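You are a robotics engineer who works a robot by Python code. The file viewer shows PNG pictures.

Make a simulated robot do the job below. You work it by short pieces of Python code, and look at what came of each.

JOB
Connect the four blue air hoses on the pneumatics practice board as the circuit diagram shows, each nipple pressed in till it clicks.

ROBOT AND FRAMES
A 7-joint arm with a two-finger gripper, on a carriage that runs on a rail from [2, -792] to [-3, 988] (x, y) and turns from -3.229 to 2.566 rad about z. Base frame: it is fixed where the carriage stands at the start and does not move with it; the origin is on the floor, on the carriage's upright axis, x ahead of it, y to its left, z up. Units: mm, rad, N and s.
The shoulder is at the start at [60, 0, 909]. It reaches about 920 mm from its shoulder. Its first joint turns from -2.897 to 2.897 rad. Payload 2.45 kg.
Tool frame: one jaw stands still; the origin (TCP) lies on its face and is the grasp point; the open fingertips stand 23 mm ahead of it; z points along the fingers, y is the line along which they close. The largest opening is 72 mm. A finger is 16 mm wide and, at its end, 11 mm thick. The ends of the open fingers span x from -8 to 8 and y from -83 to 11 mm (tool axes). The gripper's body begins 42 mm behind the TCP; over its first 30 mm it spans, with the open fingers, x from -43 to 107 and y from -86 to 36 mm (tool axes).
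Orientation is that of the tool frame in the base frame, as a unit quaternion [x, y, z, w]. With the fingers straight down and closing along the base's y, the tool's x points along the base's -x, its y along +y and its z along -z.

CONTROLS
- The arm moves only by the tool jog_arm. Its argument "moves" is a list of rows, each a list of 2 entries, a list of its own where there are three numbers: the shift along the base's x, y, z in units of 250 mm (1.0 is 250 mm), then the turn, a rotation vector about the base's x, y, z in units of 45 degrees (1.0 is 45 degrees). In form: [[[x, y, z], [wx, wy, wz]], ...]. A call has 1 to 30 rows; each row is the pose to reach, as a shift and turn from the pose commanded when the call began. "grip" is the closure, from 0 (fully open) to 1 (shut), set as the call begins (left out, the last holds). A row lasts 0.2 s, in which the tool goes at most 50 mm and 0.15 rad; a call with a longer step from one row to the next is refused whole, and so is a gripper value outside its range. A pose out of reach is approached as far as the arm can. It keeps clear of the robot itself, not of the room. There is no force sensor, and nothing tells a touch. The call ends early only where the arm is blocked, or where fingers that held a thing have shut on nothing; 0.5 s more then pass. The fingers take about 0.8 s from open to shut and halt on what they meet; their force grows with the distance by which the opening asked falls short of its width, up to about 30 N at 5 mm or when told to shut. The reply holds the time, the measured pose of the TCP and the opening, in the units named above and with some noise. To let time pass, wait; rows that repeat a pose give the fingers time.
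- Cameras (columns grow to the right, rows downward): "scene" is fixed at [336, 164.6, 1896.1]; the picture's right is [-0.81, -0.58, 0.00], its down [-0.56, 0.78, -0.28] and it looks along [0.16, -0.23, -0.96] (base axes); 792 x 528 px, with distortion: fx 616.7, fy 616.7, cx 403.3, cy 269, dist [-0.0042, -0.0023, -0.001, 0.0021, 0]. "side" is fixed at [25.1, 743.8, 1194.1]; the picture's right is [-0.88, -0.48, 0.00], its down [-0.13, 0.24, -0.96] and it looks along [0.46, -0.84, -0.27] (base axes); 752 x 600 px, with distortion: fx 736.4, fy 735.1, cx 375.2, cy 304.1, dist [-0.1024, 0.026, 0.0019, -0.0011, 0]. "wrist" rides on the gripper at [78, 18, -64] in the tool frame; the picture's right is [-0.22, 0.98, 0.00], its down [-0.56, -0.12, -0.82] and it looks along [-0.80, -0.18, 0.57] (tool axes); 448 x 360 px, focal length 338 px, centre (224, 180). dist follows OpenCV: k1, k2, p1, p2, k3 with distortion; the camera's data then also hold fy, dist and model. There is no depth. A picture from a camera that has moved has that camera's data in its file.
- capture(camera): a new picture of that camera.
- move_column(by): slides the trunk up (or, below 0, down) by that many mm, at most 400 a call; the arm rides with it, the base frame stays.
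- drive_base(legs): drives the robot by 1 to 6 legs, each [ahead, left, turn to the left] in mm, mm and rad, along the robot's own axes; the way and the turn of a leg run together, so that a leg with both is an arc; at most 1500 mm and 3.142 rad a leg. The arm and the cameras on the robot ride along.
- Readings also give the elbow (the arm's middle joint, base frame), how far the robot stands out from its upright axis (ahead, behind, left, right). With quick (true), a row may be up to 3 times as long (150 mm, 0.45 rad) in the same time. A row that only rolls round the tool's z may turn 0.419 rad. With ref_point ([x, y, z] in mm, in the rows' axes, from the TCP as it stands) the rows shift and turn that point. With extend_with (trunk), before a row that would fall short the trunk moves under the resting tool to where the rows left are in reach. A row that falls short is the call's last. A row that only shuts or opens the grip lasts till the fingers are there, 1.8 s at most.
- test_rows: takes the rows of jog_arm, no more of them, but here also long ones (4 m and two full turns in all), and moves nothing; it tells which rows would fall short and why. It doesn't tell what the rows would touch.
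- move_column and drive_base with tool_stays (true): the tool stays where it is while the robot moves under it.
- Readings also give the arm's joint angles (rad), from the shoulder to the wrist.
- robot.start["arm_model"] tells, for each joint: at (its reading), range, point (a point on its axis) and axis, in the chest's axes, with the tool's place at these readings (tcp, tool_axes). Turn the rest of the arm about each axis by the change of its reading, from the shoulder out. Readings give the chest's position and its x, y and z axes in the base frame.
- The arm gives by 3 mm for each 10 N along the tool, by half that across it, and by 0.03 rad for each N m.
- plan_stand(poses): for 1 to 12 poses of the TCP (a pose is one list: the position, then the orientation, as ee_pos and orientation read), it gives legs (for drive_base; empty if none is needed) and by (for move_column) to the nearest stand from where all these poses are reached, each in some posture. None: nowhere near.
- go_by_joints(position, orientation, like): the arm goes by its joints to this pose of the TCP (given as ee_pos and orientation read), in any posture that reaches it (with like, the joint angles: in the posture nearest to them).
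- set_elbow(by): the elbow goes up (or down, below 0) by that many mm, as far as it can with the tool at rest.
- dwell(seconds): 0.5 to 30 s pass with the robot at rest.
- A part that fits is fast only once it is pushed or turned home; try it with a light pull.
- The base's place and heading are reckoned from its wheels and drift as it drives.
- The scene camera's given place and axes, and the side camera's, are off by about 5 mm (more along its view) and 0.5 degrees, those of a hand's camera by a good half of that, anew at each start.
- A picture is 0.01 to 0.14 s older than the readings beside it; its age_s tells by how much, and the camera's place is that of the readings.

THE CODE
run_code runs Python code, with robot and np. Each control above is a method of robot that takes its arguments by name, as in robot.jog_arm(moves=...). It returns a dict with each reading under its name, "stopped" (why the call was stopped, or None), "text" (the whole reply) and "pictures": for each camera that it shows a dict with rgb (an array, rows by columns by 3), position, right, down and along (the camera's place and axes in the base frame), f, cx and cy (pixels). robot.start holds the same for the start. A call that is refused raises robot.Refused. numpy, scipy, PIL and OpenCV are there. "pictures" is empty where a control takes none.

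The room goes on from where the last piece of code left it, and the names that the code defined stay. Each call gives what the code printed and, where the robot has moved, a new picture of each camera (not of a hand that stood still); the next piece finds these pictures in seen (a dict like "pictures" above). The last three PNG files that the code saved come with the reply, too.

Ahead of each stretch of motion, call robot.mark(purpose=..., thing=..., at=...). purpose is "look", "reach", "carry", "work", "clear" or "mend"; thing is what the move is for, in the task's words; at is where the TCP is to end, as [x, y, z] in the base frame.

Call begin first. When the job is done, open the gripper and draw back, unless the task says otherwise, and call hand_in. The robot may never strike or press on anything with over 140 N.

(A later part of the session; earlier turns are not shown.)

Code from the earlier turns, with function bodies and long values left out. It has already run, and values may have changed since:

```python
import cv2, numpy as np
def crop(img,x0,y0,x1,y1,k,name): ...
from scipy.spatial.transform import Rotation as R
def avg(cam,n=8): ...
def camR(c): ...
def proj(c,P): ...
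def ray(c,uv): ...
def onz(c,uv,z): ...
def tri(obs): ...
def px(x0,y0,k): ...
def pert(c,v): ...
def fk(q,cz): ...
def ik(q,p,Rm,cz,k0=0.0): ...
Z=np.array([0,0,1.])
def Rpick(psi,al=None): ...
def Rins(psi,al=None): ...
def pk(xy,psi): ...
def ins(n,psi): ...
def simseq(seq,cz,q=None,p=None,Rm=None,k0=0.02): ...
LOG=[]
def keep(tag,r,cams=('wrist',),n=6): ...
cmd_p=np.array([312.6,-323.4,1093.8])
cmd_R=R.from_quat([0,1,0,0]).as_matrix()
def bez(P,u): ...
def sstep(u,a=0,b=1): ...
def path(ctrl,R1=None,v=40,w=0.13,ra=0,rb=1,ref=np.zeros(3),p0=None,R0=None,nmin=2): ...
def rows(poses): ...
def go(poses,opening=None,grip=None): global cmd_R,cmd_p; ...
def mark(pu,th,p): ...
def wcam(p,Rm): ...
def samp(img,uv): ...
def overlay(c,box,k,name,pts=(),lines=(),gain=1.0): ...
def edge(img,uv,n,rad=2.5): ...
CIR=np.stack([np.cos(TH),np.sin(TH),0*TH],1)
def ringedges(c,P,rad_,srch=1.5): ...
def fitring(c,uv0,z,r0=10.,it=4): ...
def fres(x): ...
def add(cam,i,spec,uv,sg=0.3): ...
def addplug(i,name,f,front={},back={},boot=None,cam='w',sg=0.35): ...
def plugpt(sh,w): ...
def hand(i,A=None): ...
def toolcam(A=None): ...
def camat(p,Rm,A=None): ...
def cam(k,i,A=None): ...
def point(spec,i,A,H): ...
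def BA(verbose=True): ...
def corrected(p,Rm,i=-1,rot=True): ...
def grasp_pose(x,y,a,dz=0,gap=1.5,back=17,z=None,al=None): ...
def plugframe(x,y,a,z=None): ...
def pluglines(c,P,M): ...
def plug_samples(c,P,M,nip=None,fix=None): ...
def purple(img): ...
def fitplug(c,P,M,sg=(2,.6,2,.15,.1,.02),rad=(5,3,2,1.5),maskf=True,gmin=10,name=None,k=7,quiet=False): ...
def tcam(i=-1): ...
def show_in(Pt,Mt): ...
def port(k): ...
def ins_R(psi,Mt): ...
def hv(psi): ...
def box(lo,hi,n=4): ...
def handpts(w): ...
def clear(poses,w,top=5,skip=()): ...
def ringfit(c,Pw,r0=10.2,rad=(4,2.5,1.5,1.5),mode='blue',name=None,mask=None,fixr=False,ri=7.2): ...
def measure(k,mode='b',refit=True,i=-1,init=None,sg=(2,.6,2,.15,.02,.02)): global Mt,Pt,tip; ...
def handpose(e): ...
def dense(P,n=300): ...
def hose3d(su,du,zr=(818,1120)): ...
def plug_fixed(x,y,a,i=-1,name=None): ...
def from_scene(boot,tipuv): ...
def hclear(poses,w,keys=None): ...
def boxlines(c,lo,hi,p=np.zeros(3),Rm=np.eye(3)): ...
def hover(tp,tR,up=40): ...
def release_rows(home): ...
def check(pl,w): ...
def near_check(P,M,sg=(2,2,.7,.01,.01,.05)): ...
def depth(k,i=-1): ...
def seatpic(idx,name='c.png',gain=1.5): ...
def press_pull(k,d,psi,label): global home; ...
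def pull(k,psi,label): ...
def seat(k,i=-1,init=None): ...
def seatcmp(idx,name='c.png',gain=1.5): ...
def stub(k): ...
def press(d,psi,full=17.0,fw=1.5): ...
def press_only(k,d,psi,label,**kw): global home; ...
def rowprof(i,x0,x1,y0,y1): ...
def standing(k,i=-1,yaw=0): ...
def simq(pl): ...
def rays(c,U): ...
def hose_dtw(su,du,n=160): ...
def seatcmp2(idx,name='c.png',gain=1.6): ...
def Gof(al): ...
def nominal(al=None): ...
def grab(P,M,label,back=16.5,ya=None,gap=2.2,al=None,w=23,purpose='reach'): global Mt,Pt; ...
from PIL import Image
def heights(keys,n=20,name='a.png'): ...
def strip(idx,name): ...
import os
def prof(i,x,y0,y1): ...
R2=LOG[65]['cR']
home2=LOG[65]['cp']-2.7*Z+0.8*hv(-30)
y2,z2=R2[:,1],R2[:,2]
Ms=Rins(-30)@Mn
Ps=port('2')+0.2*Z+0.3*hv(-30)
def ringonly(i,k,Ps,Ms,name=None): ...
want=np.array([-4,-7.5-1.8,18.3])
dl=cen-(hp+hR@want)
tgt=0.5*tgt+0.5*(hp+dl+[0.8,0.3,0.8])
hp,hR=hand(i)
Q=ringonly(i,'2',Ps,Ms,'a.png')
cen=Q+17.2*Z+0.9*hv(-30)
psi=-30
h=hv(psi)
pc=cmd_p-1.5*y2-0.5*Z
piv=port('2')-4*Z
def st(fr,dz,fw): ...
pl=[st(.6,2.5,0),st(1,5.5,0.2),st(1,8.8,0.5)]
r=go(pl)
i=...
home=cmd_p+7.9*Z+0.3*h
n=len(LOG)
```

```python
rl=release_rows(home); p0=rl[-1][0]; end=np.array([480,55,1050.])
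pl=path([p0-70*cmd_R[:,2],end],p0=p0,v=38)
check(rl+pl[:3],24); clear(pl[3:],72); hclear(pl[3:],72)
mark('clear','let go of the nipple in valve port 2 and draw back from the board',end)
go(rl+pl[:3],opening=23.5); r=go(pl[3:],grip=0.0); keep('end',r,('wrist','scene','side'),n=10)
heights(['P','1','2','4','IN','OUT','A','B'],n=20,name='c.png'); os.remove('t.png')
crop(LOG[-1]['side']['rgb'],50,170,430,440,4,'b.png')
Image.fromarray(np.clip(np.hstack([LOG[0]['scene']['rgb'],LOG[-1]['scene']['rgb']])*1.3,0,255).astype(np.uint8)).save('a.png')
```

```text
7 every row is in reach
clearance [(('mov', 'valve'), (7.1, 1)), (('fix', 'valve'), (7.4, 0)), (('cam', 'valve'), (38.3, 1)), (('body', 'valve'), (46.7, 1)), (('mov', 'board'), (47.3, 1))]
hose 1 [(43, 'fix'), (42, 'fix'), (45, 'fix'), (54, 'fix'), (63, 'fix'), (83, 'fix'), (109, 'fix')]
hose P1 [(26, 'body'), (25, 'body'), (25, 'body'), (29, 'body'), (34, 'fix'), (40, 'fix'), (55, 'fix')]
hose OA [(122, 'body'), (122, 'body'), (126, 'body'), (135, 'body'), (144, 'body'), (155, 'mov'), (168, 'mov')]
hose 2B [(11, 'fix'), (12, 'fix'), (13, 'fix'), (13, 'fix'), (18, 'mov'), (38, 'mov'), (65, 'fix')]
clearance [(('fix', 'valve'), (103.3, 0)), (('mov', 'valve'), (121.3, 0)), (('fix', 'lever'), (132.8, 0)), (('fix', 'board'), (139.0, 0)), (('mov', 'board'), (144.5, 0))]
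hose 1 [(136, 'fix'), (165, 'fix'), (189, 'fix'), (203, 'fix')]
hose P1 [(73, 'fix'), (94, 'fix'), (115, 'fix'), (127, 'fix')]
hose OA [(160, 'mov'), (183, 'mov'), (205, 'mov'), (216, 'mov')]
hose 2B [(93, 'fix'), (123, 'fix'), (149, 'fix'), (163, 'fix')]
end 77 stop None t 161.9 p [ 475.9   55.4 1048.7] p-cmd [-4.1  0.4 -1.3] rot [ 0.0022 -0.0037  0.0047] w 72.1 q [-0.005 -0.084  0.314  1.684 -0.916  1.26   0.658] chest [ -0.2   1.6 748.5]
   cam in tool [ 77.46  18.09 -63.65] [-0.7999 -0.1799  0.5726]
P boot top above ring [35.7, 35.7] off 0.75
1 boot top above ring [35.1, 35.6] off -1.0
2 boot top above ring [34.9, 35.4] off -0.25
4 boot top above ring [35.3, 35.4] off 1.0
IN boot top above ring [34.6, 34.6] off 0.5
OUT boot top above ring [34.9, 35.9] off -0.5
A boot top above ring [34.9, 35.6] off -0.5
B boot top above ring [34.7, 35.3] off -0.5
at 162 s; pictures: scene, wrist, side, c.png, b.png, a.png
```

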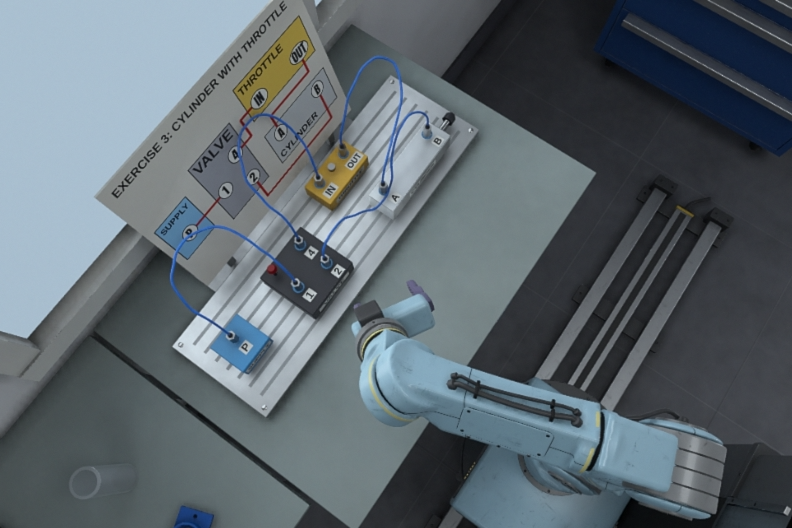

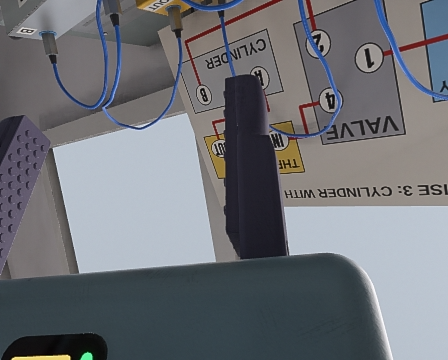

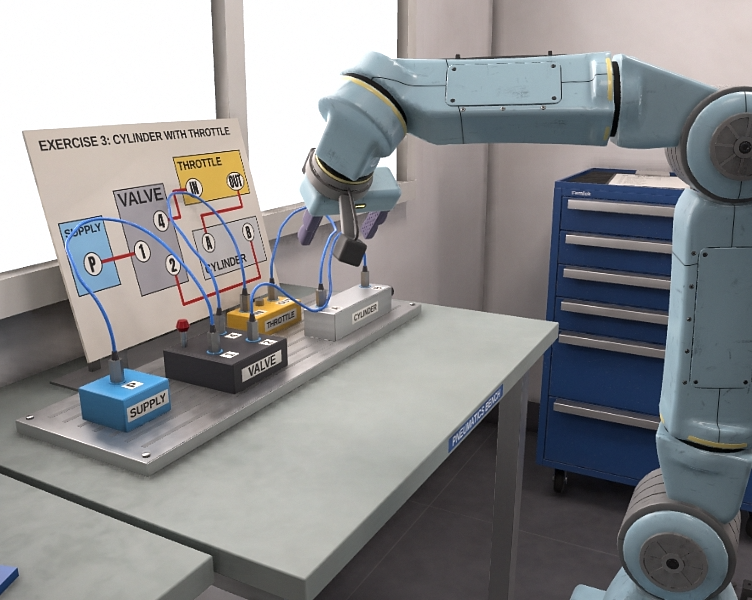

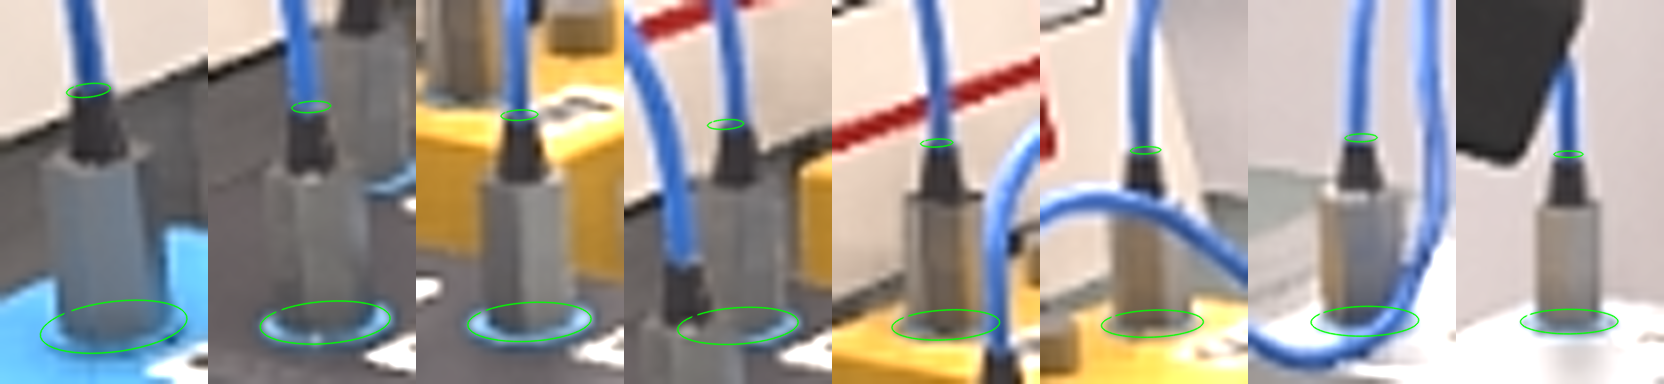

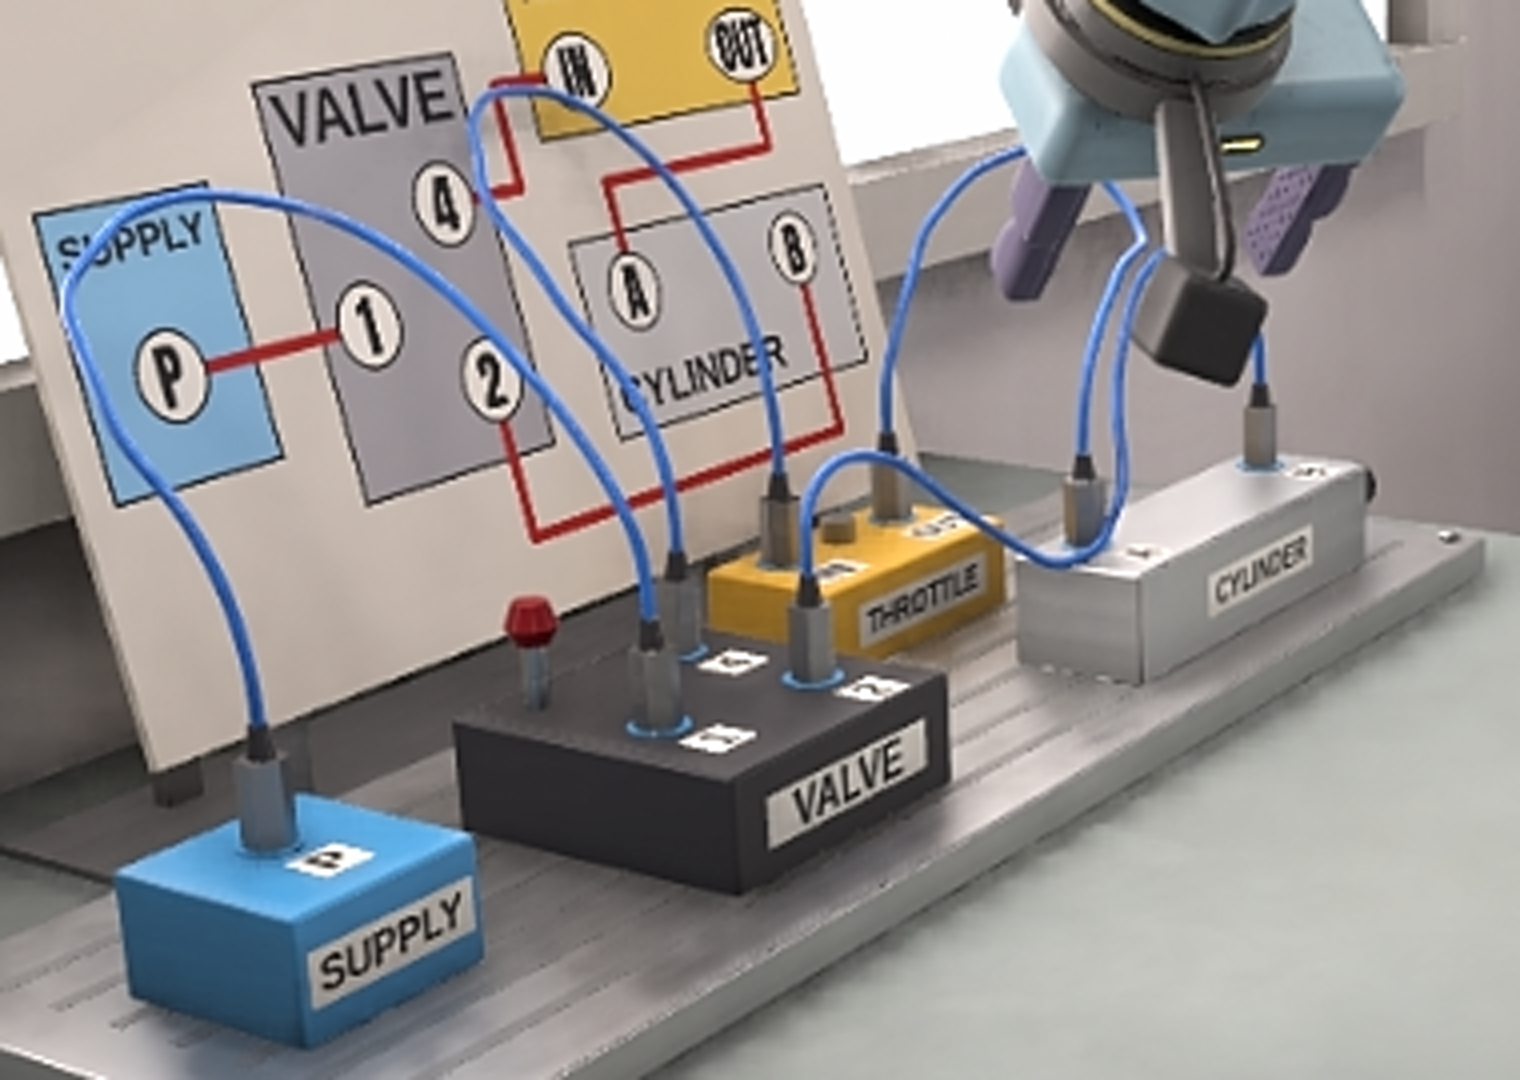

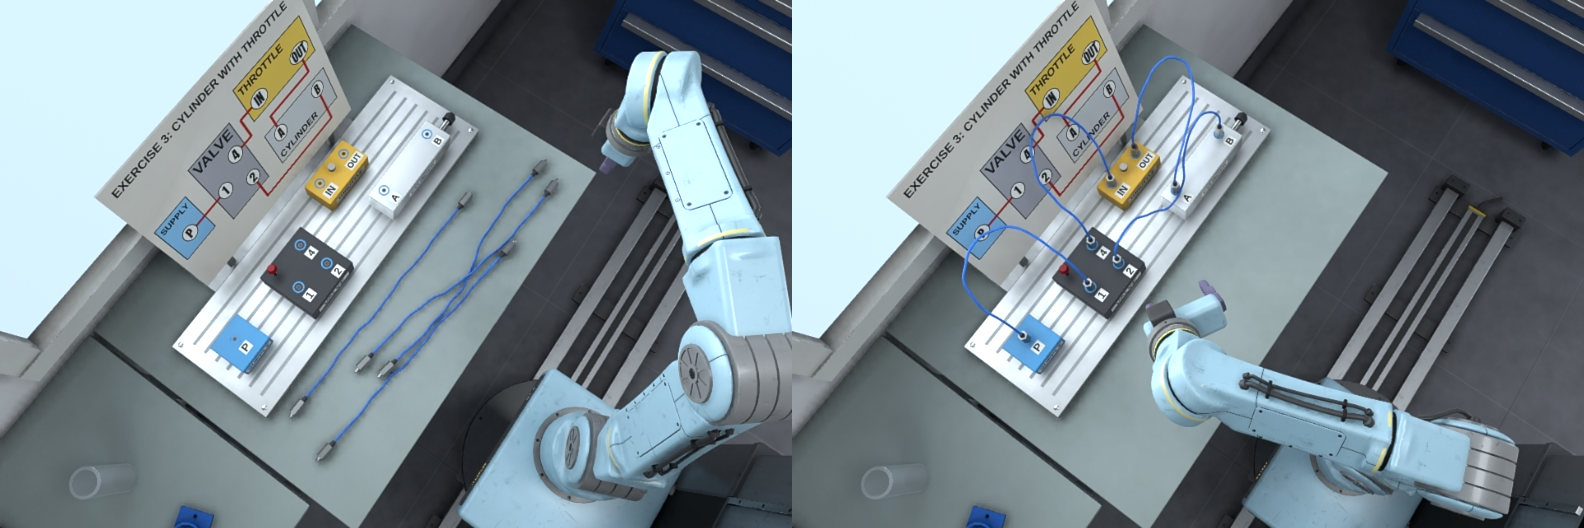

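Request:
hand_in()

```text
Handed in.
```

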